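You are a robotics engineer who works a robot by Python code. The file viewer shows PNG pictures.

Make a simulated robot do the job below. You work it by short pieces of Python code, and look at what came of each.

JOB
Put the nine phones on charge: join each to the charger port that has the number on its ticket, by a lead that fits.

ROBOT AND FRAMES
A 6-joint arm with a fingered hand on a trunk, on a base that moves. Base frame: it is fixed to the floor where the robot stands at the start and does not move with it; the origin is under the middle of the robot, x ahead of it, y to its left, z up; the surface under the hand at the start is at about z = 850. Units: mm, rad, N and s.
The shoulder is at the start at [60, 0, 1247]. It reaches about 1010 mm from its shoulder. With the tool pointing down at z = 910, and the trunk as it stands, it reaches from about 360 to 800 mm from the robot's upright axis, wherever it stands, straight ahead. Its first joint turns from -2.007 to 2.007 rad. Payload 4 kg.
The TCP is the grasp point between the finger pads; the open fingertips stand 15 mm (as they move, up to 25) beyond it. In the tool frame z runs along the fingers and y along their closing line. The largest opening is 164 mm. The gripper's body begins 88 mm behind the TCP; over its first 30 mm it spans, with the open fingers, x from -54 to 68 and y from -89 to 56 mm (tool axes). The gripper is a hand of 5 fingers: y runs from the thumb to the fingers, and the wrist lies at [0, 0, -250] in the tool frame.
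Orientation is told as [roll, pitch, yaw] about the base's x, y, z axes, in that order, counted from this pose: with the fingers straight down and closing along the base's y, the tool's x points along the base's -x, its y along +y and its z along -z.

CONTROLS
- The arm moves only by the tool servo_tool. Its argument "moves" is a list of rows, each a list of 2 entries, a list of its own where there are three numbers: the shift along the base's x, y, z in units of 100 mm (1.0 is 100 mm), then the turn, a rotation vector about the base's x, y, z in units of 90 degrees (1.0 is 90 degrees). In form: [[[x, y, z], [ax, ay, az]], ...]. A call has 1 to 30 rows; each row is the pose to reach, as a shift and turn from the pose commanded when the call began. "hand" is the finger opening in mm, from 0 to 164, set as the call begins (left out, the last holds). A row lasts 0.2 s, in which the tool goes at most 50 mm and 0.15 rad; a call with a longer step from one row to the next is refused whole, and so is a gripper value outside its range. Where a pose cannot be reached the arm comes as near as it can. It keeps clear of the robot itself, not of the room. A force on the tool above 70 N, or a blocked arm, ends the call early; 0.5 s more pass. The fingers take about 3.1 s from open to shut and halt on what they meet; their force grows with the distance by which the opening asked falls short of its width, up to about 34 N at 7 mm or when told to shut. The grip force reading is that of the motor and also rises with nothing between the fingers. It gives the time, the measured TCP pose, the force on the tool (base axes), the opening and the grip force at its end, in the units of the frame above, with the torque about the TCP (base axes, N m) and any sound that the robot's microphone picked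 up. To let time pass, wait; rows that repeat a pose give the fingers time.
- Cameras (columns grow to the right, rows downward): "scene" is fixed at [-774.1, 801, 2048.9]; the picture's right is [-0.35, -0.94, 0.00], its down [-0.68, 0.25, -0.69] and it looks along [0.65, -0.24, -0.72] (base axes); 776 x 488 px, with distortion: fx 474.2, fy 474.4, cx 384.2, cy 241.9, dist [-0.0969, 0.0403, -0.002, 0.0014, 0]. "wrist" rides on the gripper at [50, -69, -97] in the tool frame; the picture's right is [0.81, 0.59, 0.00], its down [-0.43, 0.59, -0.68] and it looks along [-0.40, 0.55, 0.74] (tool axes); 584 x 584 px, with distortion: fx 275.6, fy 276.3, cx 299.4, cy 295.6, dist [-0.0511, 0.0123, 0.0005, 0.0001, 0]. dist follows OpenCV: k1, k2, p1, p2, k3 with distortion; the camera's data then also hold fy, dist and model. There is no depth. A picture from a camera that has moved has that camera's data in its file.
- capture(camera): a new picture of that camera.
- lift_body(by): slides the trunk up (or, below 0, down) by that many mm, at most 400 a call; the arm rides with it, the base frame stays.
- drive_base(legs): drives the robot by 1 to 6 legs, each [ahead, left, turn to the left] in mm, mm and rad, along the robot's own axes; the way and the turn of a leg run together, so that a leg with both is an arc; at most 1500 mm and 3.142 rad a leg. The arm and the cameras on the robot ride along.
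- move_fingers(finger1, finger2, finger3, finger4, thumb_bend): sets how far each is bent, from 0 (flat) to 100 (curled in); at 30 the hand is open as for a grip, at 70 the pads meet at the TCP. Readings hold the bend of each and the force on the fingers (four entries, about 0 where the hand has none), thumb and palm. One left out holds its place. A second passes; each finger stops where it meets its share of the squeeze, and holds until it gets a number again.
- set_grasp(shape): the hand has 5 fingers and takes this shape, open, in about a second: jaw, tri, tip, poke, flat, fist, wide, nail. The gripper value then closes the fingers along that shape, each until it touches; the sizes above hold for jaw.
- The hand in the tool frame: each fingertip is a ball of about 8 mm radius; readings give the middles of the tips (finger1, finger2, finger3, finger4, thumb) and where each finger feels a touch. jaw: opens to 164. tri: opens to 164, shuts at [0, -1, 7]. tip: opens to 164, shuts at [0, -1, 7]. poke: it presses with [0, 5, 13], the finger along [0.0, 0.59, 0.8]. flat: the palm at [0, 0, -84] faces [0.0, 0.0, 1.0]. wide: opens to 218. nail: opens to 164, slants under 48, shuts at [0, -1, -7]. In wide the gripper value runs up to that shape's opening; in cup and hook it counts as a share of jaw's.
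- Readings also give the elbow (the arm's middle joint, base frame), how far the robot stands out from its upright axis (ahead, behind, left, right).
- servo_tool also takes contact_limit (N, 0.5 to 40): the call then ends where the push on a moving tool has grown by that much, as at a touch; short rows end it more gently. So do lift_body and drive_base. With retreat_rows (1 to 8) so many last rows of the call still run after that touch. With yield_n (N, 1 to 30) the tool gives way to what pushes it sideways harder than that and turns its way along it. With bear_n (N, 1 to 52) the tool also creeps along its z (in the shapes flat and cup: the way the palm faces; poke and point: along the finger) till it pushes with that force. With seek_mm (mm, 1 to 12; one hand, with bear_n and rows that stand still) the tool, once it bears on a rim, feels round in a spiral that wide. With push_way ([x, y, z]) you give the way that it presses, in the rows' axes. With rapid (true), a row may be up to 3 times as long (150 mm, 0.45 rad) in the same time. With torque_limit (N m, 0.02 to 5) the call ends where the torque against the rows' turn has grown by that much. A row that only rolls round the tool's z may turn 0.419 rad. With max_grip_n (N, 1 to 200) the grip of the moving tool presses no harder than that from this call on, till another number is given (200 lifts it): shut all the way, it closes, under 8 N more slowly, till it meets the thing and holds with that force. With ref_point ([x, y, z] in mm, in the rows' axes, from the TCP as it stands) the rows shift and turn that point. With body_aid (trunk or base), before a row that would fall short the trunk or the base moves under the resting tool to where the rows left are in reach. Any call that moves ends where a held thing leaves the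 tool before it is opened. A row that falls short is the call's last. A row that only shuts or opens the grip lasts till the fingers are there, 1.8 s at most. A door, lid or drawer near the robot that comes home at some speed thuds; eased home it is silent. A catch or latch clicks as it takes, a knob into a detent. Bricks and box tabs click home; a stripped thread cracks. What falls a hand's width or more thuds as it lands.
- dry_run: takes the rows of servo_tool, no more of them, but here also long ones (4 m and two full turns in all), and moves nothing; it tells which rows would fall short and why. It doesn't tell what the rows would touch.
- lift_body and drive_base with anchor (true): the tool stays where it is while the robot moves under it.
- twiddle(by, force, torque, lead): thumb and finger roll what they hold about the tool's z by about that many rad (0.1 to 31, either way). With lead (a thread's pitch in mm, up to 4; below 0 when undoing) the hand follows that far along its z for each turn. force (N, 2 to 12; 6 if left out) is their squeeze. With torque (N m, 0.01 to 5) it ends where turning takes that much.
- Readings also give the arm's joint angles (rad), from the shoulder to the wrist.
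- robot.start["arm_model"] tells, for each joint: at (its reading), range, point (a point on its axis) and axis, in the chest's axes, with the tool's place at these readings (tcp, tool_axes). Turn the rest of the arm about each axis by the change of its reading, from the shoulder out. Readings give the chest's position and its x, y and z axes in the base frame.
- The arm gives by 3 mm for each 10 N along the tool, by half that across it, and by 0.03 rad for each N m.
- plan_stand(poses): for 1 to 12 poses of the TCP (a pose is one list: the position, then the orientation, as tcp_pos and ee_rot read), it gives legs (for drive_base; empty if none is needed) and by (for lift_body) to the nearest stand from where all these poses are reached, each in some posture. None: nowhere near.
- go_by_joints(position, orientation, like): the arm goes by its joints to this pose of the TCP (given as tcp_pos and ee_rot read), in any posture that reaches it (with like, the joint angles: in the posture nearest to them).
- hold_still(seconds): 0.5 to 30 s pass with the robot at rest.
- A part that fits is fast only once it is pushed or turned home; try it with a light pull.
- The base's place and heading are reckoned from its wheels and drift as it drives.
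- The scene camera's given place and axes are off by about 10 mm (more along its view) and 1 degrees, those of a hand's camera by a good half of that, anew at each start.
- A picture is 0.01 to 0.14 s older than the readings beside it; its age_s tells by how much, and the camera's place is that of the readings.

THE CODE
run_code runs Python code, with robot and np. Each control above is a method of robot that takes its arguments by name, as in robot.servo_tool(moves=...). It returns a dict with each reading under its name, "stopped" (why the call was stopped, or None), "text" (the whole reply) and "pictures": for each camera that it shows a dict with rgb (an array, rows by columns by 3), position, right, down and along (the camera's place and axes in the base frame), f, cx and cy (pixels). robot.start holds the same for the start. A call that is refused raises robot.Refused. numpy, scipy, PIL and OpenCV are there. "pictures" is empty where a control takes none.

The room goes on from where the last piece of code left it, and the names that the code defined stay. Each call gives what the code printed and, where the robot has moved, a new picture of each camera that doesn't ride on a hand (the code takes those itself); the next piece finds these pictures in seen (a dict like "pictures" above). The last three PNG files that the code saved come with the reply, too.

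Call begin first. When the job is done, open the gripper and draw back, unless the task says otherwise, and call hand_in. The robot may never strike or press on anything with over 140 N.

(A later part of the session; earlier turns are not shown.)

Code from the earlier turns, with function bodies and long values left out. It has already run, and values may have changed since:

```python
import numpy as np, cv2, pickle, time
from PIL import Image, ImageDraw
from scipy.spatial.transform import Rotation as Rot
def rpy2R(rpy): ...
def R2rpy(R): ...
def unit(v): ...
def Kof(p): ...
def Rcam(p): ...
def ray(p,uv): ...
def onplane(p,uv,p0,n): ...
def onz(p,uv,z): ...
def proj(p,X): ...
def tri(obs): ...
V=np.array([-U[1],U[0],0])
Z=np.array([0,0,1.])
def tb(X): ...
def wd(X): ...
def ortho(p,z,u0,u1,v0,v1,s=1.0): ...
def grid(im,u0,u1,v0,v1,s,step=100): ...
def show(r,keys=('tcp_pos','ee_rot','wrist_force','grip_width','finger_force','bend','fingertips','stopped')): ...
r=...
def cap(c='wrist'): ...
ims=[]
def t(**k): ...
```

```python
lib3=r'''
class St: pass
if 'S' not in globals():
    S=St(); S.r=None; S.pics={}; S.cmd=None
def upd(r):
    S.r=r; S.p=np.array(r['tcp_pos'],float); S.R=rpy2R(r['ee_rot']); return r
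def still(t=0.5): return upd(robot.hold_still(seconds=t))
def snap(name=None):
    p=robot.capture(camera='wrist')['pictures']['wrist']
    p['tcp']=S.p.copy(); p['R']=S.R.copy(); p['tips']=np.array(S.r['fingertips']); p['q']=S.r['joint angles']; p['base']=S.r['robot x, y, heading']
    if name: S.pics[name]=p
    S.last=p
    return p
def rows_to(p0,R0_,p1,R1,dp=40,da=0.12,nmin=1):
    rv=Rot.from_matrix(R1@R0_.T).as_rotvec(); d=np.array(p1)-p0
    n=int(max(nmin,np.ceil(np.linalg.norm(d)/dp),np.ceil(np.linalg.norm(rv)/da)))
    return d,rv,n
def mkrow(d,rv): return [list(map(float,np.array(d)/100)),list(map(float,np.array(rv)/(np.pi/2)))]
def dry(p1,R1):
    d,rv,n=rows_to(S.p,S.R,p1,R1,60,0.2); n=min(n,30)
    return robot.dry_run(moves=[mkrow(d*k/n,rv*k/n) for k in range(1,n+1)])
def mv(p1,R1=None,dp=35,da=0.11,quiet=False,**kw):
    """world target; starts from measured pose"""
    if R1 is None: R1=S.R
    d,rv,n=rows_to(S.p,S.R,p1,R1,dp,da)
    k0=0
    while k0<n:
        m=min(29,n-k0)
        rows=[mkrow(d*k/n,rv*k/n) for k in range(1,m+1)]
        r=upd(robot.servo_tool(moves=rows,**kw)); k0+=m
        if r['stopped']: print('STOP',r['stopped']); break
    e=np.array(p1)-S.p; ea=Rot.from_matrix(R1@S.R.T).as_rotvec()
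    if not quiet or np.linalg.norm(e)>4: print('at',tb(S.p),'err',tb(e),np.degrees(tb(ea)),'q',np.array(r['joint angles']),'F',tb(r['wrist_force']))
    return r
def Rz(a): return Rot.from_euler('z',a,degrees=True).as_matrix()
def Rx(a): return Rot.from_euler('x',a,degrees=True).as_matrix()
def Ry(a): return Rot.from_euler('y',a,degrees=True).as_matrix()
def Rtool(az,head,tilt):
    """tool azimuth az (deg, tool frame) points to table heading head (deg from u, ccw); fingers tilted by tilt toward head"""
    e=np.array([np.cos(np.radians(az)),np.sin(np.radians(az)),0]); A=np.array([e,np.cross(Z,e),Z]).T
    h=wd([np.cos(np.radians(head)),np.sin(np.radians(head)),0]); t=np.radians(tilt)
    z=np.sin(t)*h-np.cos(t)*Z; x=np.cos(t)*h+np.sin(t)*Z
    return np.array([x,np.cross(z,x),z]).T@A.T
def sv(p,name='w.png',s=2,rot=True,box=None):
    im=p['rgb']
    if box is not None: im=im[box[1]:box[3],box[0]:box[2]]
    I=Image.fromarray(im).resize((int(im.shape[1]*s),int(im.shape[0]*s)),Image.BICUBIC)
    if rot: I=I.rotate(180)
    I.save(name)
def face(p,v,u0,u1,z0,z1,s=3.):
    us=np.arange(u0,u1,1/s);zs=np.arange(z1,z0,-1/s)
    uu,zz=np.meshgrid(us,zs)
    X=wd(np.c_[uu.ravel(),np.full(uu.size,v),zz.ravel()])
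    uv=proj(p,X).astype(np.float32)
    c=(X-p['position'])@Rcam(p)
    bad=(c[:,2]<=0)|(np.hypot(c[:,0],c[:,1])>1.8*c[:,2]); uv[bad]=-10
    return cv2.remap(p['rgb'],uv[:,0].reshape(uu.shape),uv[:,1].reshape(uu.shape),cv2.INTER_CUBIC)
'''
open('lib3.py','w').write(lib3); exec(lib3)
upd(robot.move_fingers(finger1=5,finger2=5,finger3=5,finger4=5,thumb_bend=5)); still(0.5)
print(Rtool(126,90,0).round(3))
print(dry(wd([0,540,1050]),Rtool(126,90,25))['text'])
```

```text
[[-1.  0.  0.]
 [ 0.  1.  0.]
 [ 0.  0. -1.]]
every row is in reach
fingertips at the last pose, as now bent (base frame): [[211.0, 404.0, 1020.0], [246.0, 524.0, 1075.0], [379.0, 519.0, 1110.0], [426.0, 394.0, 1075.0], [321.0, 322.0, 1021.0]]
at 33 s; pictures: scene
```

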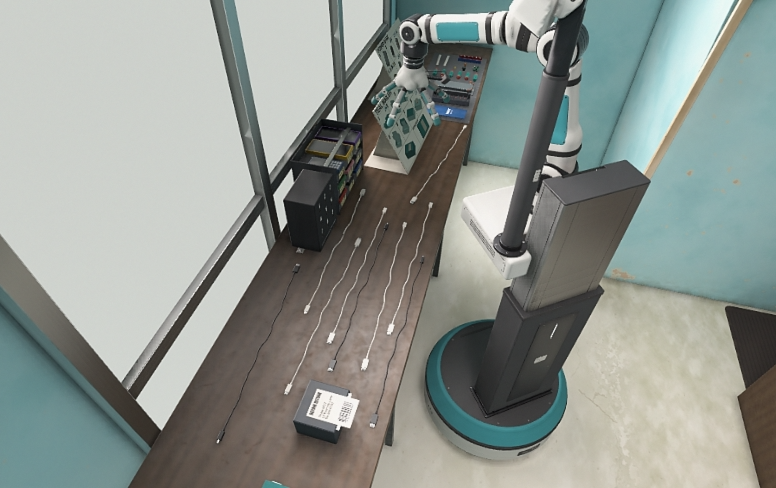

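```python
snap('s0')
mv(wd([50,520,1120]),Rtool(126,90,10)); still(); snap('s1')
mv(wd([0,560,1010]),Rtool(126,90,25)); still(); p=snap('s2'); sv(p,'w.png')
mv(wd([200,560,1010]),Rtool(126,90,25)); still(); p=snap('s3'); sv(p,'w2.png')
print(S.r['text'])
```

```text
at [  52.07  520.1  1122.4 ] err [-2.07 -0.1  -2.4 ] [-0.13  0.24  0.27] q [-0.94  0.17  0.    2.08 -0.01  0.72 -0.63] F [-0.06  0.08  0.6 ]
at [   0.81  560.85 1008.6 ] err [-0.81 -0.85  1.4 ] [ 0.22 -0.06  0.14] q [-1.05  0.39  0.    2.18 -0.33  0.14 -0.2 ] F [-0.1  0.3 -0.9]
at [ 197.81  560.26 1009.8 ] err [ 2.19 -0.26  0.2 ] [-0.34  0.18 -0.52] q [-0.59  0.44  0.    2.11  0.72  0.23 -1.65] F [-0.21  0.46 -0.5 ]
time: 40.7
tcp_pos: [489.5, 336.9, 1009.9]
ee_rot: [0.364, -0.257, -0.038]
wrist_force: [0.1, 0.0, 0.1]
mean force: [0.05, -0.53, 0.05]
ft_torque: [0.03, 0.01, -0.03]
grip_width: 123.4
finger_force: 0.1
shape: fingers
bend: [4.0, 5.0, 3.0, 4.0, 0.0]
finger forces: [0.0, 0.0, 0.0, 0.1, 0.1, 0.0]
fingertips: [[111.8, -35.9, -10.9], [68.6, 94.5, -9.7], [-69.0, 95.0, -9.6], [-111.1, -35.4, -9.5], [-0.2, -118.3, -11.9]]
joint angles: [-0.595, 0.436, 0.0, 2.114, 0.714, 0.227, -1.653]
elbow: [212.9, 99.8, 1551.4]
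trunk travel left (down, up): [-775.0, 215.0]
robot x, y, heading: [0.2, -3.9, -0.004]
stands out: [609.0, 308.0, 438.0, 308.0]
chest position: [1.9, 1.6, 1246.1]
chest axes: [[1.0, 0.0, -0.0011], [0.0, 1.0, -0.0019], [0.0011, 0.0019, 1.0]]
at 41 s; pictures: scene, w.png, w2.png
```

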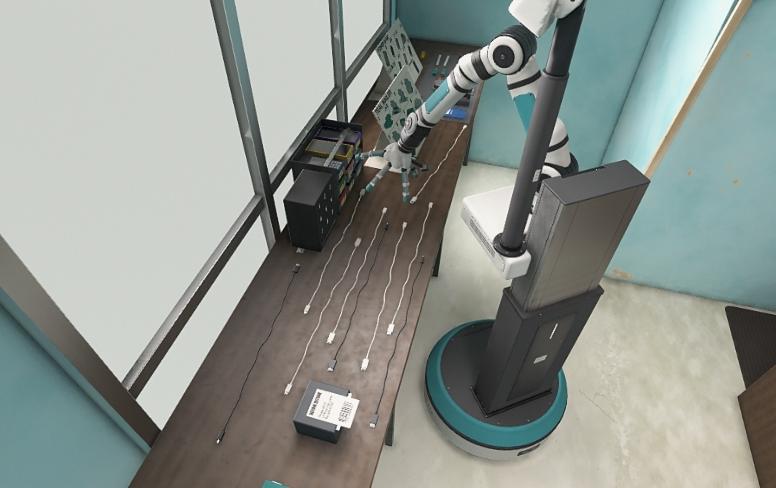

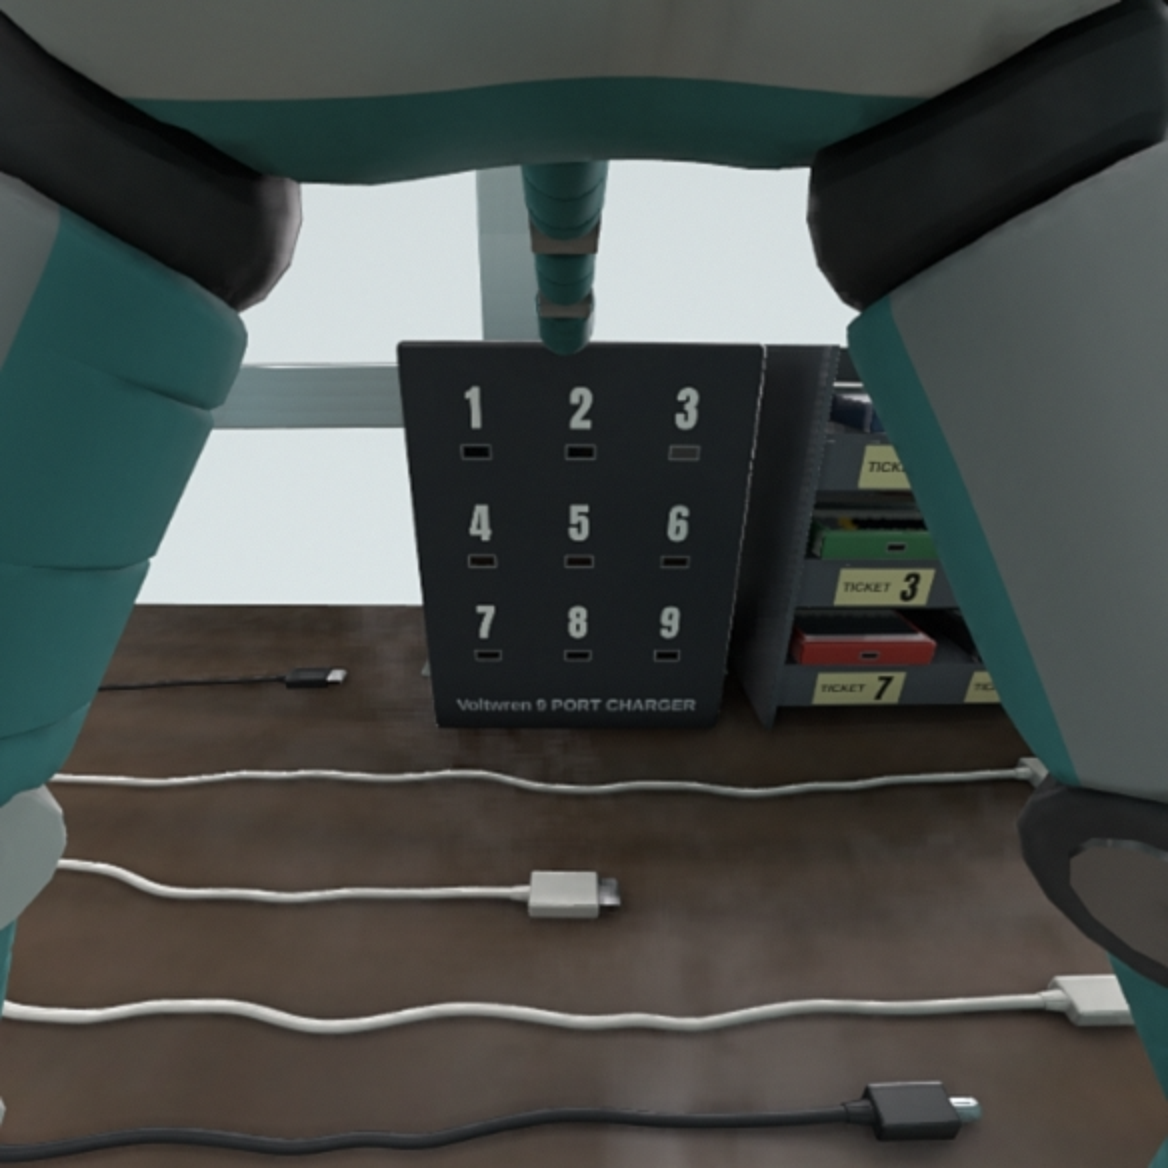

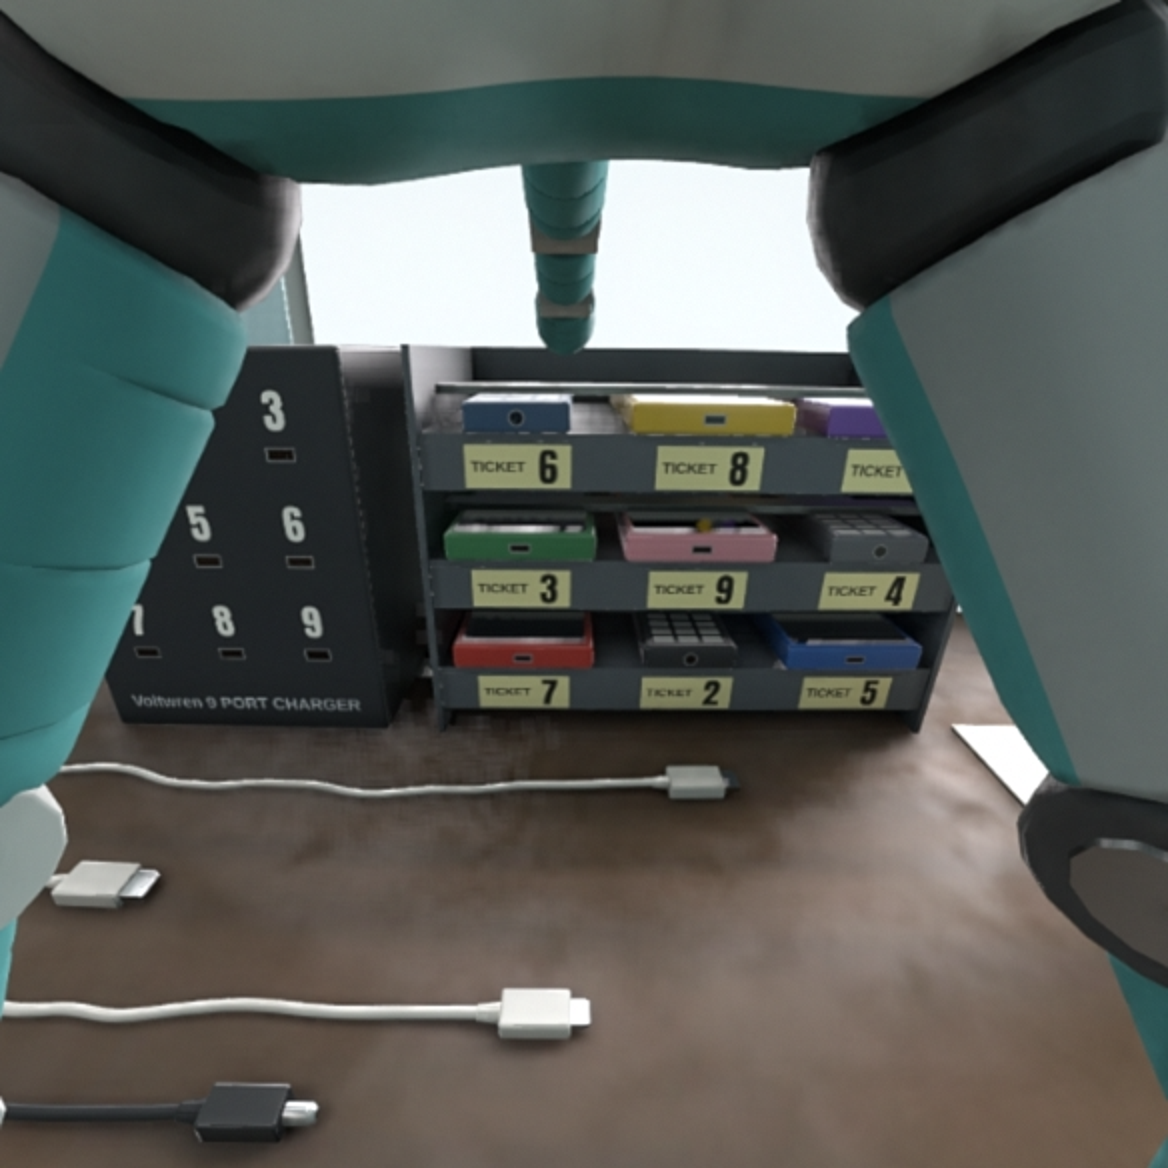

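```python
CAM=np.array([50,-69,-97.])
def clear(p,R,tips=None):
    tips=np.array(S.r['fingertips']) if tips is None else tips
    P=tb(p+np.vstack([tips,CAM,[0,0,-250]])@R.T)
    return P[:,0].max().round(),P[:,1].max().round(),P[:,2].min().round()
views=[((270,560,1000),(126,90,30)),((250,560,980),(126,70,35)),((150,560,980),(126,110,35)),((60,570,970),(126,115,30)),((-40,570,970),(126,65,30)),((0,590,980),(126,90,45)),((100,550,1060),(126,90,0))]
for P,a in views: print(P,clear(wd(P),Rtool(*a)), dry(wd(P),Rtool(*a))['text'][:40])
```

```text
(270, 560, 1000) (np.float64(381.0), np.float64(657.0), np.float64(962.0)) every row is in reach
fingertips at the 
(250, 560, 980) (np.float64(362.0), np.float64(645.0), np.float64(935.0)) would fall short: row 2 (row 2: joint 6 
(150, 560, 980) (np.float64(246.0), np.float64(645.0), np.float64(935.0)) every row is in reach
fingertips at the 
(60, 570, 970) (np.float64(161.0), np.float64(658.0), np.float64(932.0)) every row is in reach
fingertips at the 
(-40, 570, 970) (np.float64(72.0), np.float64(658.0), np.float64(932.0)) every row is in reach
fingertips at the 
(0, 590, 980) (np.float64(111.0), np.float64(666.0), np.float64(921.0)) would fall short: row 2, 3, 4 (row 2: jo
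(100, 550, 1060) (np.float64(211.0), np.float64(667.0), np.float64(1070.0)) every row is in reach
fingertips at the
at 41 s; pictures: scene
```

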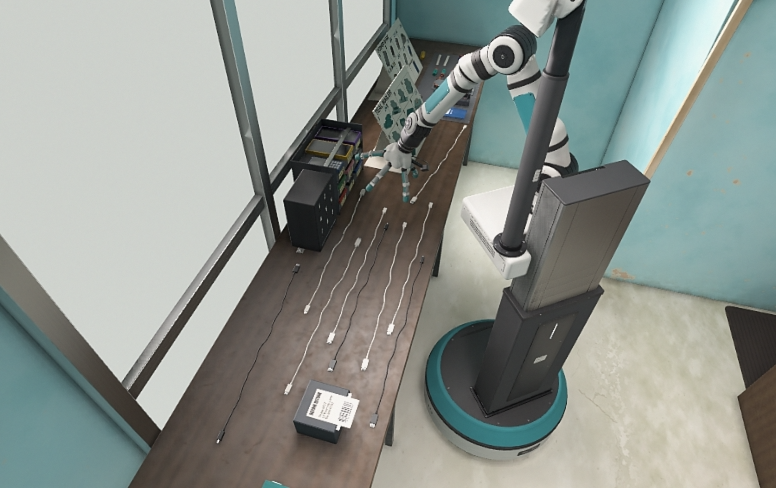

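```python
lib4=r'''
AM=robot.start['arm_model']
JI=[0,1,3,4,5,6]
qat=np.array(AM['at'])[JI]; qlo=np.array(AM['range'])[JI,0]; qhi=np.array(AM['range'])[JI,1]
JP=np.array(AM['point'])[JI]; JA=np.array([unit(AM['axis'][i]) for i in JI])
TA=np.array(AM['tool_axes']).T; _u,_s,_v=np.linalg.svd(TA); TA=_u@_v
def rod(a,t):
    K=np.array([[0,-a[2],a[1]],[a[2],0,-a[0]],[-a[1],a[0],0]]); return np.eye(3)+np.sin(t)*K+(1-np.cos(t))*K@K
def chest(r=None):
    r=r or S.r
    A=np.array(r['chest axes']).T; u,s,v=np.linalg.svd(A)
    return np.array(r['chest position'],float),u@v
def fk(q,ch=None,full=False):
    c,C=ch or chest()
    R=C.copy();p=c.copy();ps=[];ax=[]
    for i in range(6):
        ps.append(p+R@JP[i]);ax.append(R@JA[i])
        Ri=rod(JA[i],q[i]-qat[i]); p=p+R@(JP[i]-Ri@JP[i]); R=R@Ri
    P=p+R@np.array(AM['tcp']); RR=R@TA
    return (P,RR,np.array(ps),np.array(ax)) if full else (P,RR)
def qnow(): return np.array(S.r['joint angles'])[JI]
def ik(P,R,q0,ch=None,it=40):
    q=np.array(q0,float)
    for k in range(it):
        p,r,ps,ax=fk(q,ch,True)
        e=np.r_[(P-p)/300,Rot.from_matrix(R@r.T).as_rotvec()]
        if np.linalg.norm(e)<1e-4: return q,True
        J=np.vstack([np.cross(ax,p-ps).T/300,ax.T])
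        dq=np.linalg.solve(J.T@J+1e-5*np.eye(6),J.T@e)
        m=np.abs(dq).max()
        q=q+dq*min(1,0.4/m)
    return q,False
def margin(q): return float(np.minimum(q-qlo,qhi-q).min())
def wrapq(q): return (q+np.pi)%(2*np.pi)-np.pi
def iks(P,R,ch=None):
    ch=ch or chest(); w=ch[1].T@(P-R[:,2]*250-ch[0])
    q1=-np.arctan2(w[1],w[0]-59)
    q,ok=ik(P,R,[q1,0.5,1.8,0.2,0.7,0],ch,80)
    if not ok: return []
    q=wrapq(q); q2=q.copy(); q2[3]+=np.pi;q2[4]*=-1;q2[5]+=np.pi; q2,_=ik(P,R,wrapq(q2),ch)
    return [q,wrapq(q2)]
def track(path,q0=None,ch=None,p0=None,R0_=None):
    q=qnow() if q0 is None else np.array(q0); p,R=(fk(q,ch) if p0 is None else (p0,R0_)); qs=[q]
    for P1,R1 in path:
        d,rv,n=rows_to(p,R,P1,R1,25,0.06)
        for k in range(1,n+1):
            q,ok=ik(p+d*k/n,Rot.from_rotvec(rv*k/n).as_matrix()@R,q,ch)
            if not ok: return None
            qs.append(q)
        p,R=np.array(P1),R1
    return np.array(qs)
def tinfo(qs):
    if qs is None: return 'no ik'
    return dict(margin=round(min(margin(q) for q in qs),2),step=round(float(np.abs(np.diff(qs,axis=0)).max()),2),end=qs[-1].round(2))
'''
open('lib4.py','w').write(lib4); exec(lib4)
p,R=fk(qnow()); print(p-S.p,np.degrees(Rot.from_matrix(R@S.R.T).as_rotvec()))
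for P,a in views: print(P,a,iks(wd(P),Rtool(*a)))
```

```text
[ 0.11 -2.76 -0.04] [ 0.06  0.08 -0.1 ]
(270, 560, 1000) (126, 90, 30) [array([-0.44,  0.51,  2.06,  1.18,  0.26, -2.25]), array([-0.44,  0.51,  2.06, -1.96, -0.26,  0.9 ])]
(250, 560, 980) (126, 70, 35) [array([-0.57,  0.52,  2.18, -0.07, -0.17, -0.57]), array([-0.57,  0.52,  2.18,  3.07,  0.17,  2.57])]
(150, 560, 980) (126, 110, 35) [array([-0.58,  0.52,  2.18,  1.68,  0.39, -2.93]), array([-0.58,  0.52,  2.18, -1.47, -0.39,  0.21])]
(60, 570, 970) (126, 115, 30) [array([-0.79,  0.53,  2.15,  1.53,  0.28, -2.68]), array([-0.79,  0.53,  2.15, -1.61, -0.28,  0.46])]
(-40, 570, 970) (126, 65, 30) [array([-1.27,  0.56,  2.09, -1.32,  0.36,  1.37]), array([-1.27,  0.56,  2.09,  1.82, -0.36, -1.78])]
(0, 590, 980) (126, 90, 45) [array([-1.07,  0.54,  2.27,  0.21, -0.47, -0.72]), array([-1.07,  0.54,  2.27, -2.94,  0.47,  2.42])]
(100, 550, 1060) (126, 90, 0) [array([-0.84,  0.45,  1.84, -0.  ,  0.85, -0.73]), array([-0.84,  0.45,  1.84,  3.14, -0.85,  2.42])]
at 41 s; pictures: none, as the robot has not moved
```

```python
def Rc(az,head,tilt,roll=0):
    # roll about table v axis after
    return Rot.from_rotvec(V*np.radians(roll)).as_matrix()@Rtool(az,head,tilt)
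views=[((270,560,1000),(126,90,28)),((230,560,970),(126,110,20)),((200,560,1000),(126,90,20,20)),((100,550,1060),(126,90,0)),((90,560,960),(126,115,15)),((0,560,950),(126,90,12)),((-10,560,1000),(126,90,12,25)),((-10,560,1000),(126,90,12,-25)),((-50,560,980),(126,65,15)),((100,560,980),(126,60,12)),((260,560,960),(126,80,12)),((150,450,1050),(126,90,10))]
for P,a in views: print(P,clear(wd(P),Rc(*a)))
qs=track([(wd(P),Rc(*a)) for P,a in views]); print(tinfo(qs)); print(qs.min(0),qs.max(0))
```

```text
(270, 560, 1000) (np.float64(381.0), np.float64(659.0), np.float64(965.0))
(230, 560, 970) (np.float64(328.0), np.float64(661.0), np.float64(948.0))
(200, 560, 1000) (np.float64(311.0), np.float64(667.0), np.float64(956.0))
(100, 550, 1060) (np.float64(211.0), np.float64(667.0), np.float64(1070.0))
(90, 560, 960) (np.float64(193.0), np.float64(661.0), np.float64(946.0))
(0, 560, 950) (np.float64(111.0), np.float64(673.0), np.float64(941.0))
(-10, 560, 1000) (np.float64(97.0), np.float64(673.0), np.float64(963.0))
(-10, 560, 1000) (np.float64(83.0), np.float64(673.0), np.float64(963.0))
(-50, 560, 980) (np.float64(64.0), np.float64(661.0), np.float64(966.0))
(100, 560, 980) (np.float64(213.0), np.float64(658.0), np.float64(971.0))
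(260, 560, 960) (np.float64(375.0), np.float64(671.0), np.float64(951.0))
(150, 450, 1050) (np.float64(261.0), np.float64(564.0), np.float64(1044.0))
{'margin': 0.28, 'step': 0.17, 'end': array([-0.68,  0.18,  2.29,  0.09,  0.51, -0.97])}
[-1.27  0.18  1.84 -0.76  0.23 -2.05] [-0.45  0.64  2.29  0.99  0.85  0.42]
at 41 s; pictures: none, as the robot has not moved
```

```python
for i,(P,a) in enumerate(views):
    r=mv(wd(P),Rc(*a),quiet=True)
    if r['stopped']: break
    still(); snap('c%d'%i)
def sheet(ps,name,cols=4,rot=True,s=1.0,box=None):
    ims=[(p['rgb'] if isinstance(p,dict) else p) for p in ps]
    if box is not None: ims=[i[box[1]:box[3],box[0]:box[2]] for i in ims]
    ims=[i[::-1,::-1] if rot else i for i in ims]
    while len(ims)%cols: ims.append(np.zeros_like(ims[0]))
    im=np.vstack([np.hstack(ims[k:k+cols]) for k in range(0,len(ims),cols)])
    Image.fromarray(im).resize((int(im.shape[1]*s),int(im.shape[0]*s)),Image.BICUBIC).save(name)
sheet([S.pics['c%d'%i] for i in range(12)],'w.png',s=0.8)
Image.fromarray(np.vstack([face(S.pics[k],715,-100,430,840,1070,3) for k in ('s2','c0')])).save('w2.png')
```

```text
at 64 s; pictures: scene, w.png, w2.png
```

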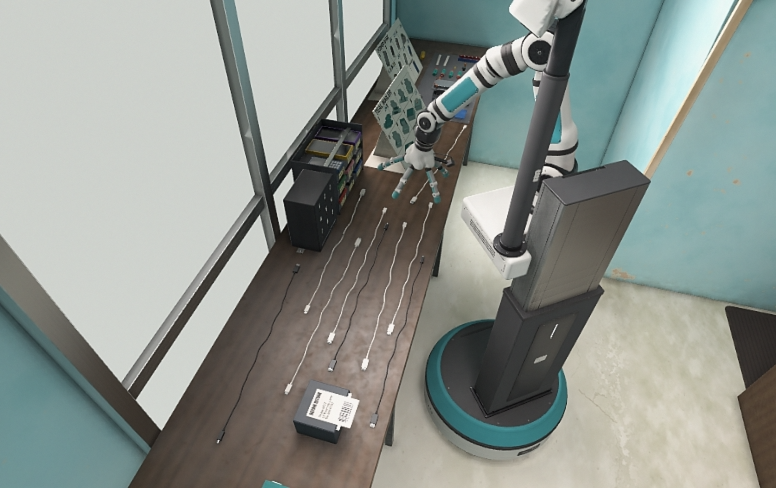

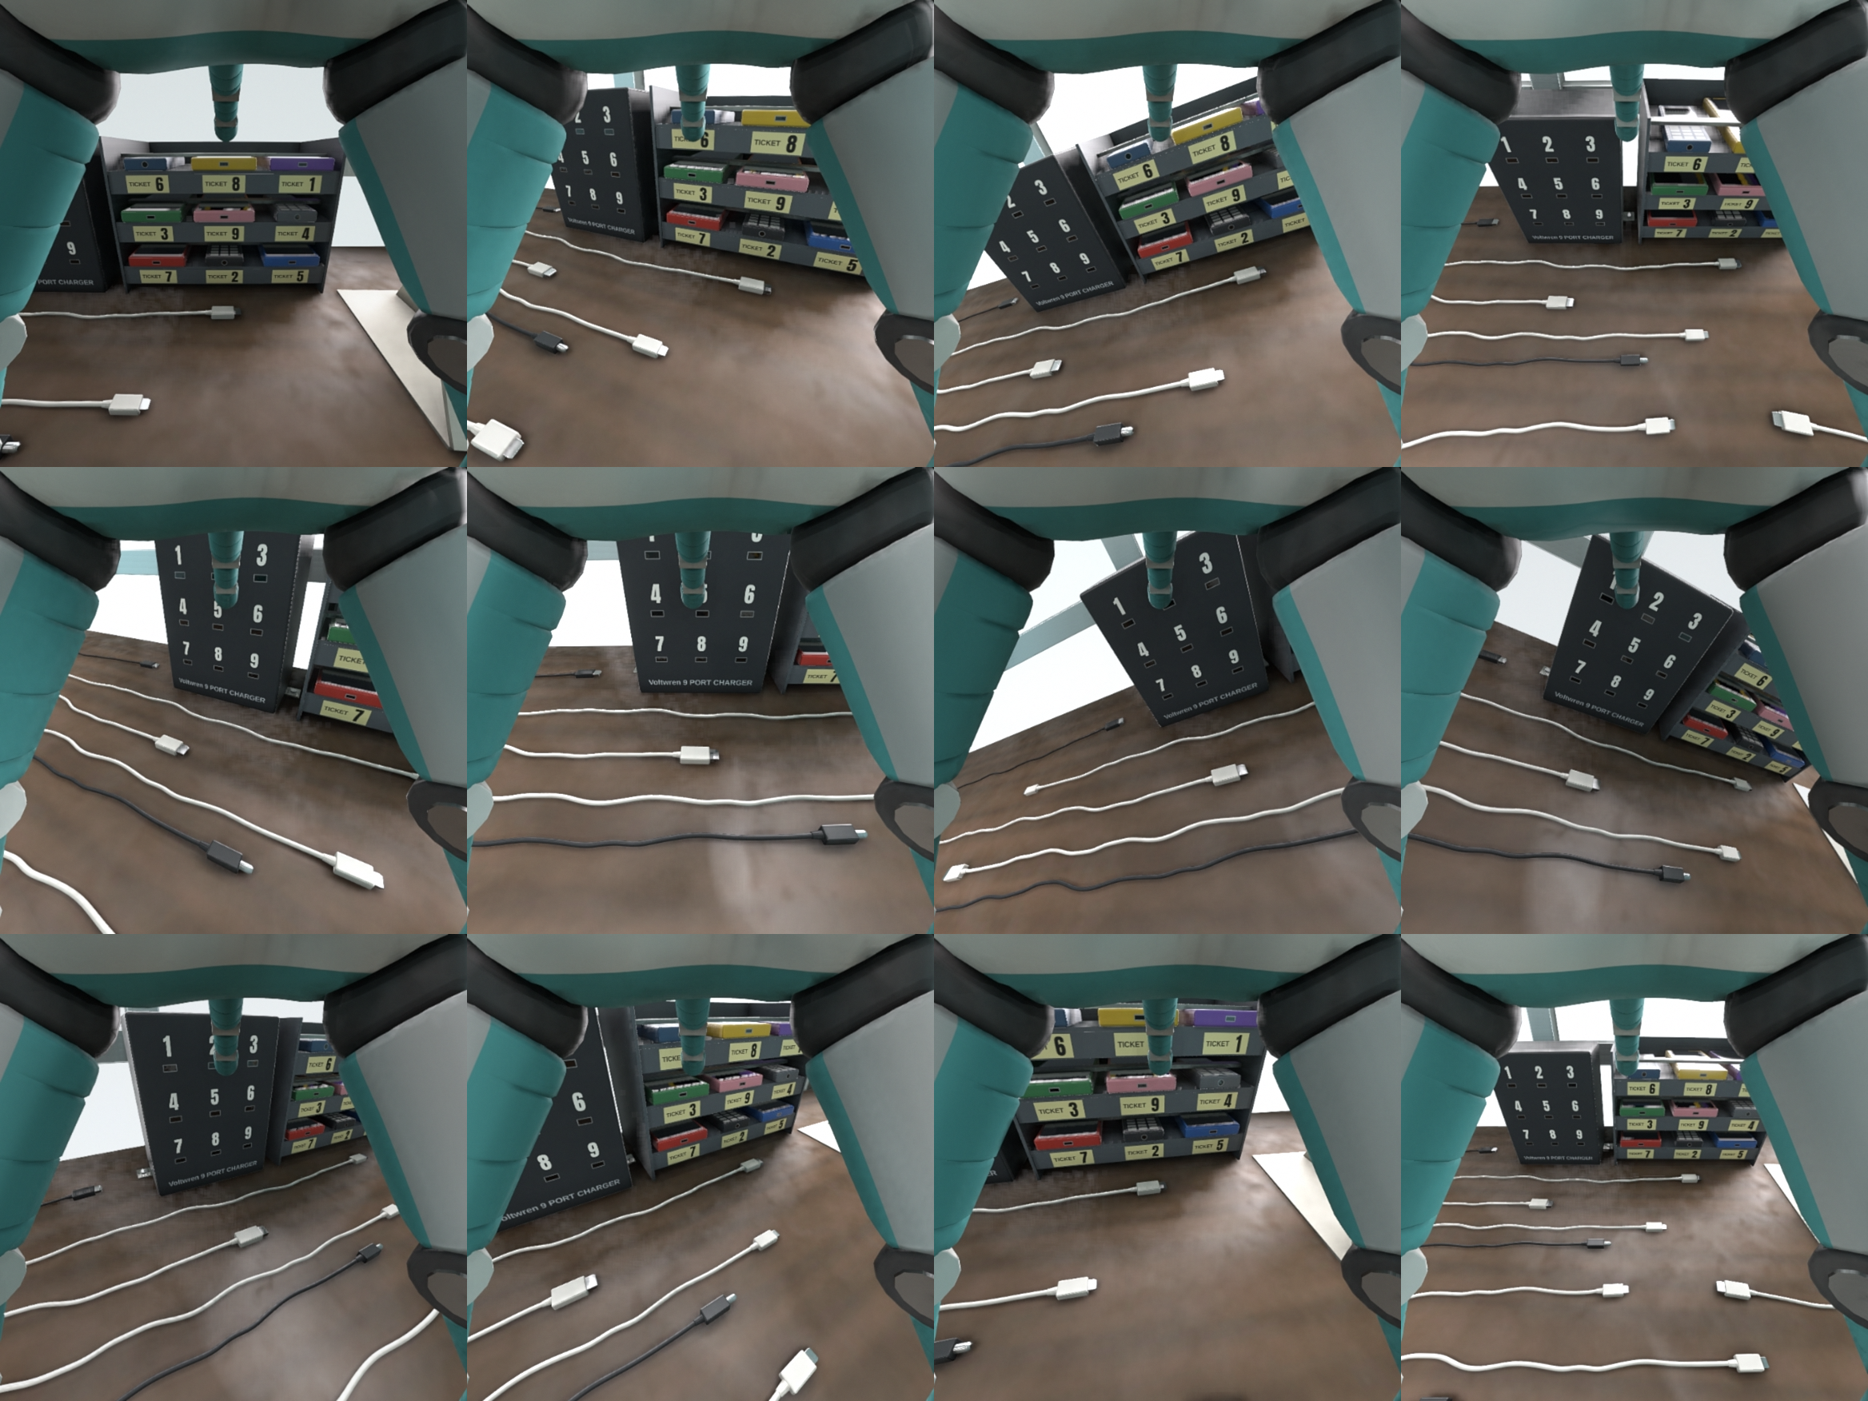

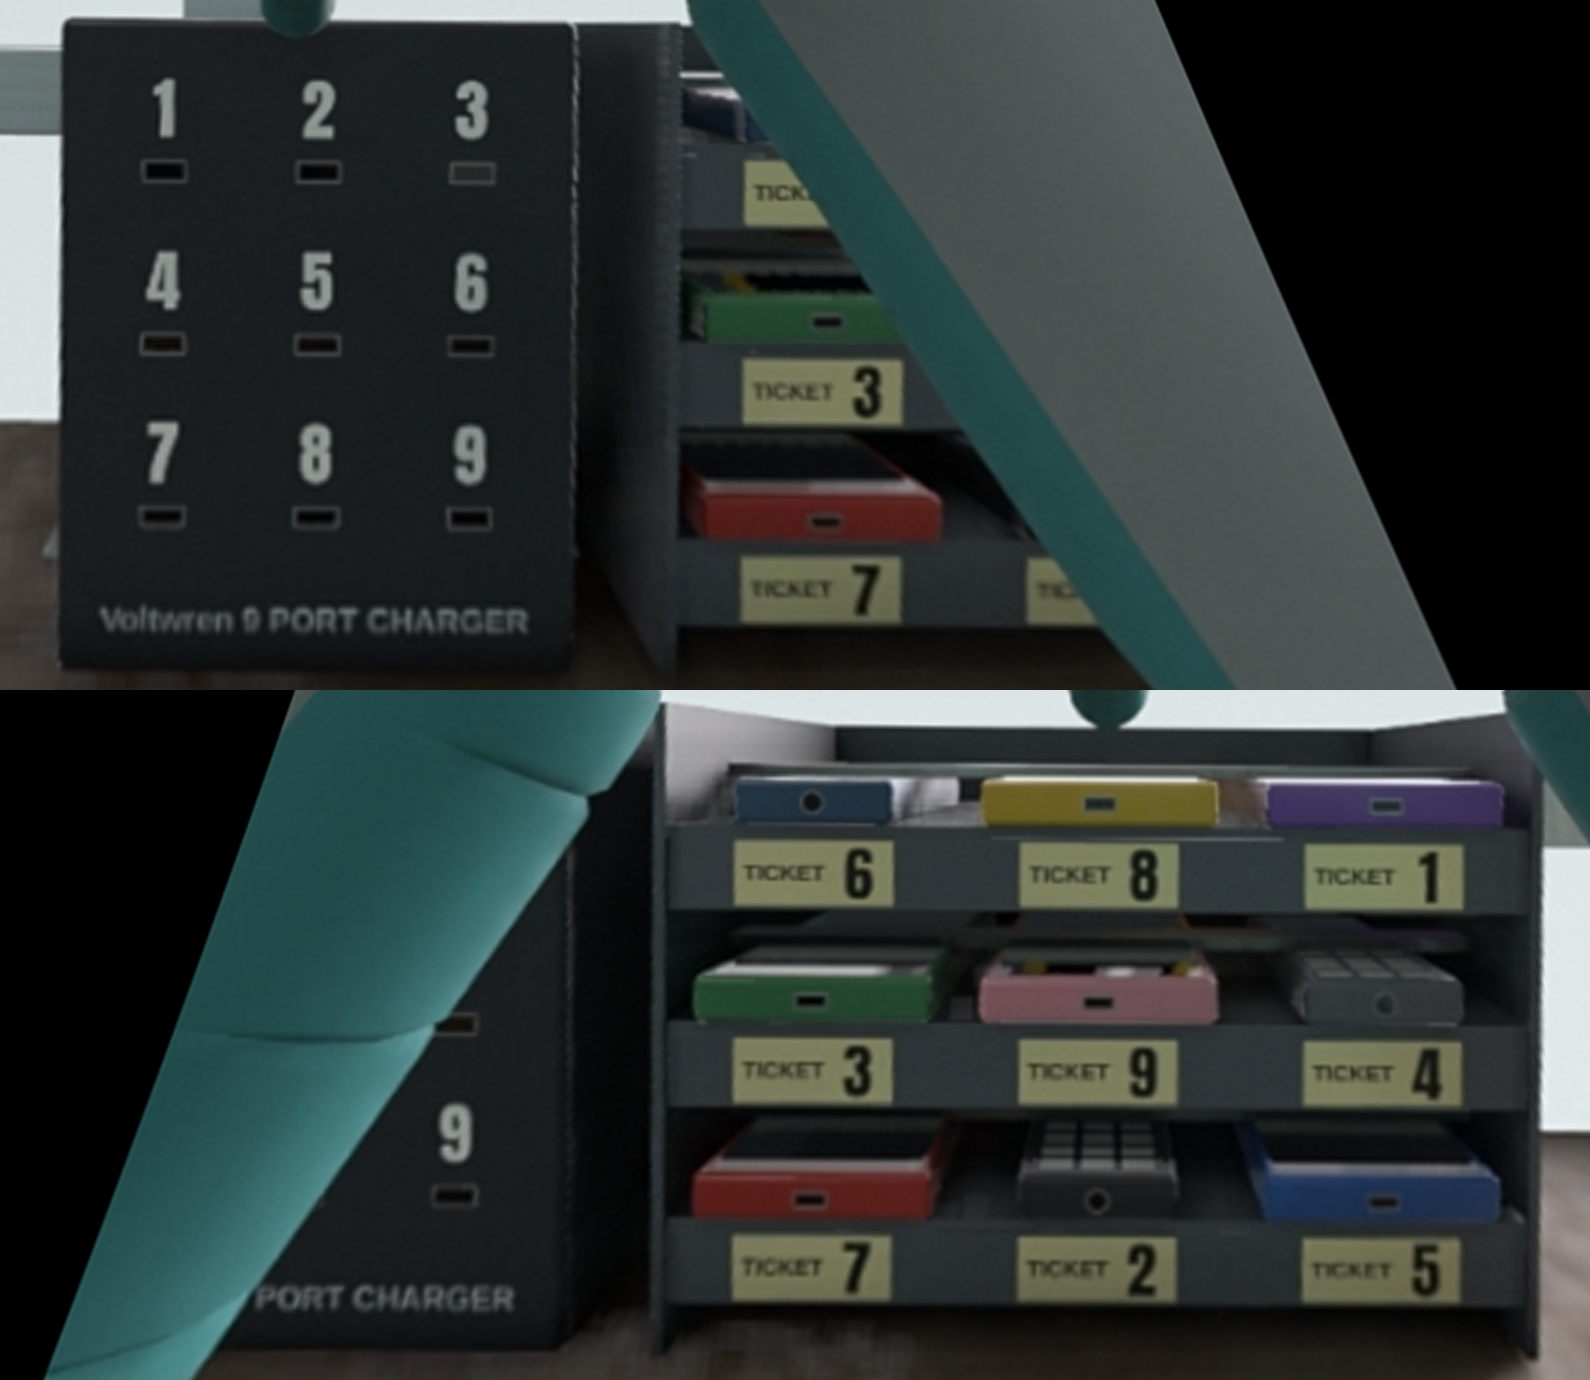

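```python
from scipy.optimize import least_squares
# nominal mount from reported camera data
ms=[(p['R'].T@(p['position']-p['tcp']),p['R'].T@Rcam(p)) for p in S.pics.values()]
print(np.mean([m[0] for m in ms],0),np.std([m[0] for m in ms],0))
C0=np.mean([m[0] for m in ms],0); RC0=Rot.from_matrix([m[1] for m in ms]).mean().as_matrix()
print(np.degrees([np.linalg.norm(Rot.from_matrix(m[1]@RC0.T).as_rotvec()) for m in ms]))
def f2(x,y): return (-100+x/3,1070-y/3)
feat={}
for i,(x,y) in enumerate([(164,171),(318,172),(472,173),(163,343),(317,345),(471,346),(162,516),(316,517),(469,518)]):
    feat['P%d'%(i+1)]=('s2',f2(x,y),(11,7)); feat['D%d'%(i+1)]=('s2',f2(x,y-62),(10,13))
for n,(x,y) in zip([6,8,1,3,9,4,7,2,5],[(812,802),(1099,804),(1387,806),(811,1000),(1098,1002),(1385,1003),(809,1198),(1097,1200),(1383,1202)]):
    feat['F%d'%n]=('c0',f2(x,y-690),(9,6)); feat['T%d'%n]=('c0',f2(x+40,y-690+69),(18,14))
def patch(p,v,u,z,hw,s=3):
    return cv2.cvtColor(face(p,v,u-hw[0],u+hw[0]+1e-6,z-hw[1]-1e-6,z+hw[1],s),cv2.COLOR_RGB2GRAY).astype(np.float32)
def match(tp,p,v,u,z,hw,rad,s=3):
    im=patch(p,v,u,z,(hw[0]+rad,hw[1]+rad),s)
    c=cv2.matchTemplate(im,tp,cv2.TM_CCOEFF_NORMED); _,mx,_,(x,y)=cv2.minMaxLoc(c)
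    if x in(0,c.shape[1]-1) or y in (0,c.shape[0]-1): return None,0
    dx=0.5*(c[y,x-1]-c[y,x+1])/(c[y,x-1]-2*c[y,x]+c[y,x+1]); dy=0.5*(c[y-1,x]-c[y+1,x])/(c[y-1,x]-2*c[y,x]+c[y+1,x])
    return proj(p,wd([u-rad+(x+dx)/s,v,z+rad-(y+dy)/s]))[0],mx
obs=[]
names=['s1','s2','s3']+['c%d'%i for i in range(12)]
for k,(ref,(u,z),hw) in feat.items():
    tp=patch(S.pics[ref],715,u,z,hw)
    for n in names:
        uv,sc=match(tp,S.pics[n],715,u,z,hw,12)
        if sc>(0.85 if k[0] in 'DT' else 0.75): obs.append((n,k,uv))
print(len(obs))
def mount(x): return C0+x[:3],Rot.from_rotvec(x[3:6]/100).as_matrix()@RC0
def withcam(p,c,Rc_,dx=np.zeros(6)):
    R=Rot.from_rotvec(dx[3:]/100).as_matrix()@p['R']; q=dict(p)
    q['position']=p['tcp']+dx[:3]+R@c; M=R@Rc_; q['right'],q['down'],q['along']=M.T
    return q
fk_=list(feat)
def ba(obs,X0,sp=0.4,sa=0.1):
    def unpack(x): return x[:6],x[6:6+6*len(names)].reshape(-1,6),x[6+6*len(names):].reshape(-1,3)
    by={n:[(fk_.index(k),uv) for m,k,uv in obs if m==n] for n in names}
    def res(x):
        m,d,X=unpack(x); c,Rc_=mount(m); out=[]
        for i,n in enumerate(names):
            if not by[n]: continue
            q=withcam(S.pics[n],c,Rc_,d[i]); out.append(((proj(q,wd(X[[a for a,b in by[n]]]))-np.array([b for a,b in by[n]]))/0.25).ravel())
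        return np.concatenate(out+[(d/np.array([sp]*3+[sa]*3)).ravel(),m/np.array([6,6,6,1,1,1.])])
    s=least_squares(res,np.r_[np.zeros(6+6*len(names)),X0.ravel()],loss='soft_l1',max_nfev=30)
    return unpack(s.x),s
X0=np.array([[feat[k][1][0],715,feat[k][1][1]] for k in fk_])
(m,d,X),s=ba(obs,X0)
print(m); print(d); print('rms px',np.sqrt(np.mean(s.fun[:2*len(obs)]**2))*0.25, np.median(np.abs(s.fun[:2*len(obs)]))*.25)
print(np.sqrt(np.diag(np.linalg.inv(s.jac.T@s.jac)))[:6])
for k,x in zip(fk_,X): print(k,x,sum(o[1]==k for o in obs))
```

```text
[ 50.62 -69.27 -97.3 ] [0.79 0.58 0.82]
[0.05 0.04 0.12 0.18 0.11 0.14 0.12 0.22 0.09 0.08 0.12 0.09 0.09 0.12 0.13 0.05]
331
[-3.61  4.91  1.12  0.68 -0.49 -0.07]
[[-0.31  0.06 -1.61 -0.02  0.06 -0.01]
 [-0.17  0.17  0.28 -0.02 -0.08  0.05]
 [ 0.09 -0.1  -0.38  0.02  0.22 -0.11]
 [ 0.23 -0.74  0.22  0.02  0.03 -0.05]
 [ 0.21 -0.22 -0.01 -0.09 -0.11 -0.03]
 [-0.08 -0.3   0.77  0.06  0.05 -0.02]
 [ 0.07  0.79 -0.32  0.05 -0.    0.09]
 [-0.15  0.68 -1.16 -0.02  0.05  0.  ]
 [ 0.19  0.14  0.57  0.02 -0.05 -0.  ]
 [-0.08 -0.73  0.02  0.02  0.04 -0.04]
 [ 0.38 -0.59  0.72  0.01 -0.01 -0.06]
 [-0.01 -0.16 -0.05 -0.03 -0.   -0.02]
 [-0.22  0.38 -0.02 -0.04 -0.09  0.12]
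 [ 0.2   0.82 -0.05 -0.01 -0.03  0.08]
 [-0.38  0.03 -0.06  0.    0.02  0.04]]
rms px 0.0716529397903899 0.03242012758425972
[0.73 0.6  0.79 0.13 0.12 0.15]
P1 [ -42.11  713.69 1015.27] 6
D1 [ -42.2   713.89 1035.43] 7
P2 [   7.79  713.38 1015.44] 4
D2 [   7.61  714.04 1035.5 ] 5
P3 [  57.64  713.5  1015.48] 5
D3 [  57.66  713.88 1035.66] 11
P4 [-41.77 713.22 959.74] 10
D4 [-42.06 713.73 979.68] 10
P5 [  7.92 713.26 959.5 ] 12
D5 [  7.82 713.76 979.46] 11
P6 [ 57.98 713.34 959.61] 12
D6 [ 57.86 713.8  979.53] 13
P7 [-41.69 713.11 903.8 ] 12
D7 [-41.89 713.67 923.44] 11
P8 [  8.11 713.38 903.78] 13
D8 [  8.09 713.67 923.69] 13
P9 [ 57.86 713.4  903.88] 14
D9 [ 57.71 713.73 923.72] 14
F6 [ 173.37  713.56 1033.08] 6
T6 [ 185.92  715.47 1010.36] 8
F8 [ 266.6   713.5  1033.06] 8
T8 [ 279.98  715.46 1010.42] 7
F1 [ 360.35  713.13 1033.12] 2
T1 [ 374.43  715.33 1010.49] 2
F3 [173.52 713.43 968.51] 12
T3 [186.03 715.41 945.36] 12
F9 [266.82 713.35 968.66] 10
T9 [280.14 715.3  945.43] 10
F4 [360.48 713.3  969.04] 5
T4 [374.45 715.43 945.73] 5
F7 [173.32 713.2  904.12] 13
T7 [185.85 715.29 880.32] 13
F2 [266.99 713.17 904.1 ] 10
T2 [280.29 715.15 880.45] 11
F5 [360.26 713.27 903.96] 6
T5 [374.16 715.07 880.41] 8
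at 64 s; pictures: none, as the robot has not moved
```

```python
CM,RCM=mount(m); XF=dict(zip(fk_,X))
e1=[];e2=[];e3=[]
for i,n in enumerate(names):
    p=S.pics[n]; q=withcam(p,CM,RCM,d[i])
    Rtrue=Rcam(q)@RCM.T; ptrue=q['position']-Rtrue@CM
    Rc_=Rcam(p)@RC0.T; pc=p['position']-Rc_@C0
    e1.append(np.r_[p['tcp']-ptrue,np.degrees(Rot.from_matrix(p['R']@Rtrue.T).as_rotvec())])
    e2.append(np.r_[pc-ptrue,np.degrees(Rot.from_matrix(Rc_@Rtrue.T).as_rotvec())])
    S.pics[n]=dict(q,raw=p)
print(np.std(e1,0),np.std(e2,0)); print(np.array(e2))
Image.fromarray(np.vstack([ortho(S.pics[k],856,-40,320,505,690,4) for k in ('s3','c3')])).save('w.png')
```

```text
[0.21 0.49 0.62 0.02 0.05 0.04] [0.75 0.6  0.75 0.05 0.06 0.07]
[[-0.21 -0.98  0.36 -0.03 -0.03  0.02]
 [-0.94  0.17 -0.25 -0.02  0.15  0.02]
 [ 0.8   0.01  0.13 -0.01 -0.03 -0.08]
 [ 1.    0.4   0.35  0.04  0.02 -0.05]
 [ 0.67 -0.58 -1.44  0.01 -0.06 -0.04]
 [ 0.6  -0.99 -0.33  0.04  0.01 -0.07]
 [ 0.53 -0.05 -1.09  0.07 -0.09  0.13]
 [-0.94 -0.49  1.55 -0.02  0.03 -0.07]
 [ 0.31 -0.21  0.32 -0.04 -0.01  0.07]
 [-0.56  1.22 -0.06  0.01  0.06 -0.06]
 [-0.44  0.72  0.67 -0.04  0.01  0.12]
 [-0.75  0.54 -0.2   0.01  0.04  0.09]
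 [ 0.62  0.14  0.82  0.11 -0.03 -0.1 ]
 [ 0.35 -0.52 -0.97 -0.08 -0.06 -0.01]
 [-1.48  0.12  0.41 -0.02  0.02 -0.  ]]
at 64 s; pictures: w.png
```

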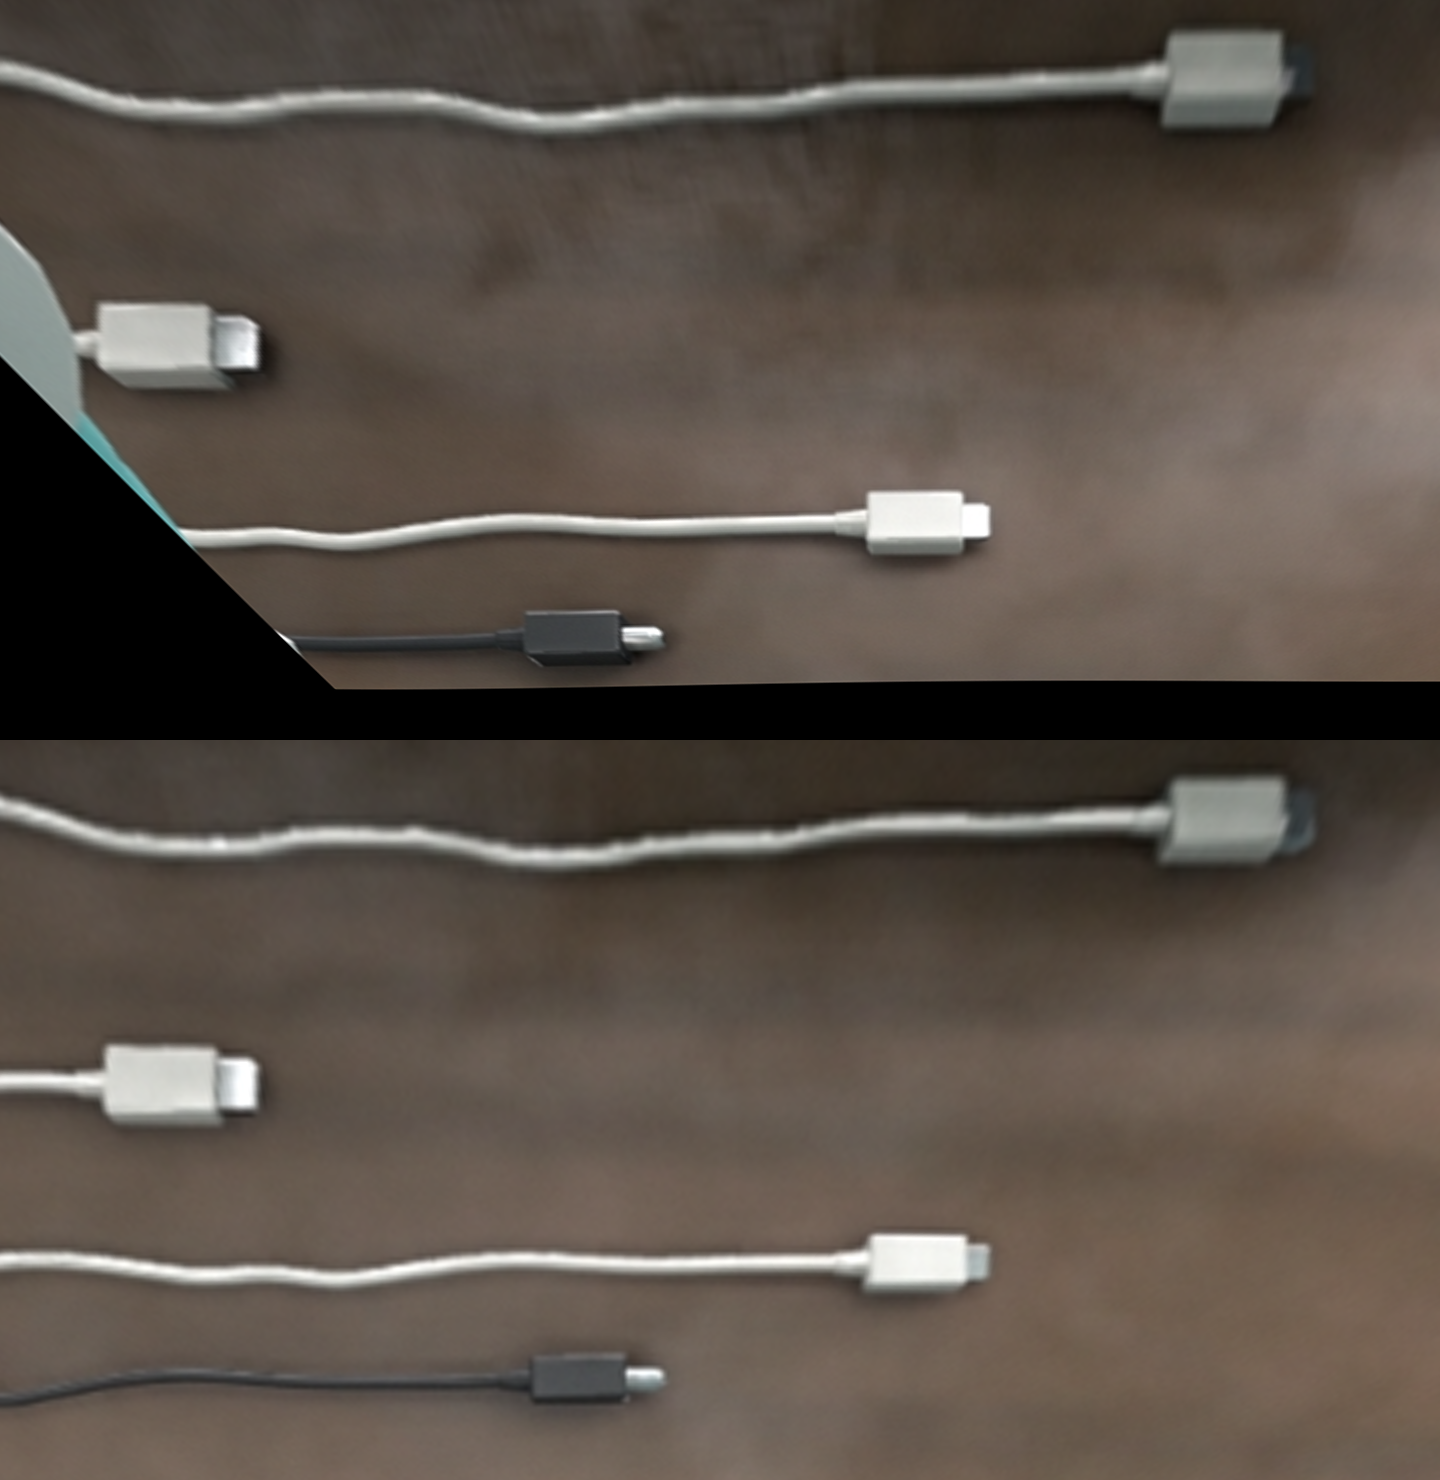

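```python
# refit with averaged pose readings
def avgpose(p):
    Rc_=Rcam(p)@RC0.T; pc=p['position']-Rc_@C0
    q=dict(p); q['tcp']=(p['tcp']+pc)/2; q['R']=Rot.from_matrix([p['R'],Rc_]).mean().as_matrix(); return q
RAW={n:S.pics[n]['raw'] for n in names}
for n in names: S.pics[n]=avgpose(RAW[n])
(m,d,X),s=ba(obs,X,0.5,0.1); print(m,np.std(d,0))
CM,RCM=mount(m); XF=dict(zip(fk_,X))
for i,n in enumerate(names): S.pics[n]=withcam(S.pics[n],CM,RCM,d[i])
print(CM,{k:XF[k] for k in ('P1','P9','F6','F5')})
TC=dict(S.pics['s2']); TC['position']=CM; TC['right'],TC['down'],TC['along']=RCM.T   # camera in tool frame
def fplane(uv,az,off):
    e=np.array([np.cos(np.radians(az)),np.sin(np.radians(az)),0]); n=np.cross(Z,e); n*=np.sign(n@CM)
    X=onplane(TC,uv,n*off,n); return np.c_[X@e,X[:,2]]
print(fplane([(399,306),(447,366),(402,360)],54,7))
print(fplane([(209,303),(162,360),(1357-1168,358)],198,7))
print(proj(TC,[[15.3,21.1,7],[-23,-6.8,6.4],[13,-16.4,-46.1],[22.6,-7.5,6.7]]))
sheet([ims[0],ims[2],ims[3],ims[4]],'w.png',cols=2,rot=False,s=2,box=(100,130,540,520))
```

```text
[-3.43  4.23  0.98  0.61 -0.42 -0.11] [0.2  0.46 0.5  0.03 0.05 0.04]
[ 47.19 -65.04 -96.32] {'P1': array([ -42.52,  713.71, 1015.2 ]), 'P9': array([ 57.64, 713.61, 903.33]), 'F6': array([ 173.65,  713.81, 1032.88]), 'F5': array([361.22, 713.86, 903.03])}
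[[ 44.73  -7.34]
 [ 57.88 -36.39]
 [ 36.95 -37.99]]
[[ 41.52  -7.04]
 [ 54.91 -35.01]
 [ 41.85 -36.66]]
[[350.99 286.68]
 [254.9  286.91]
 [303.8  331.2 ]
 [333.61 238.04]]
at 64 s; pictures: w.png
```

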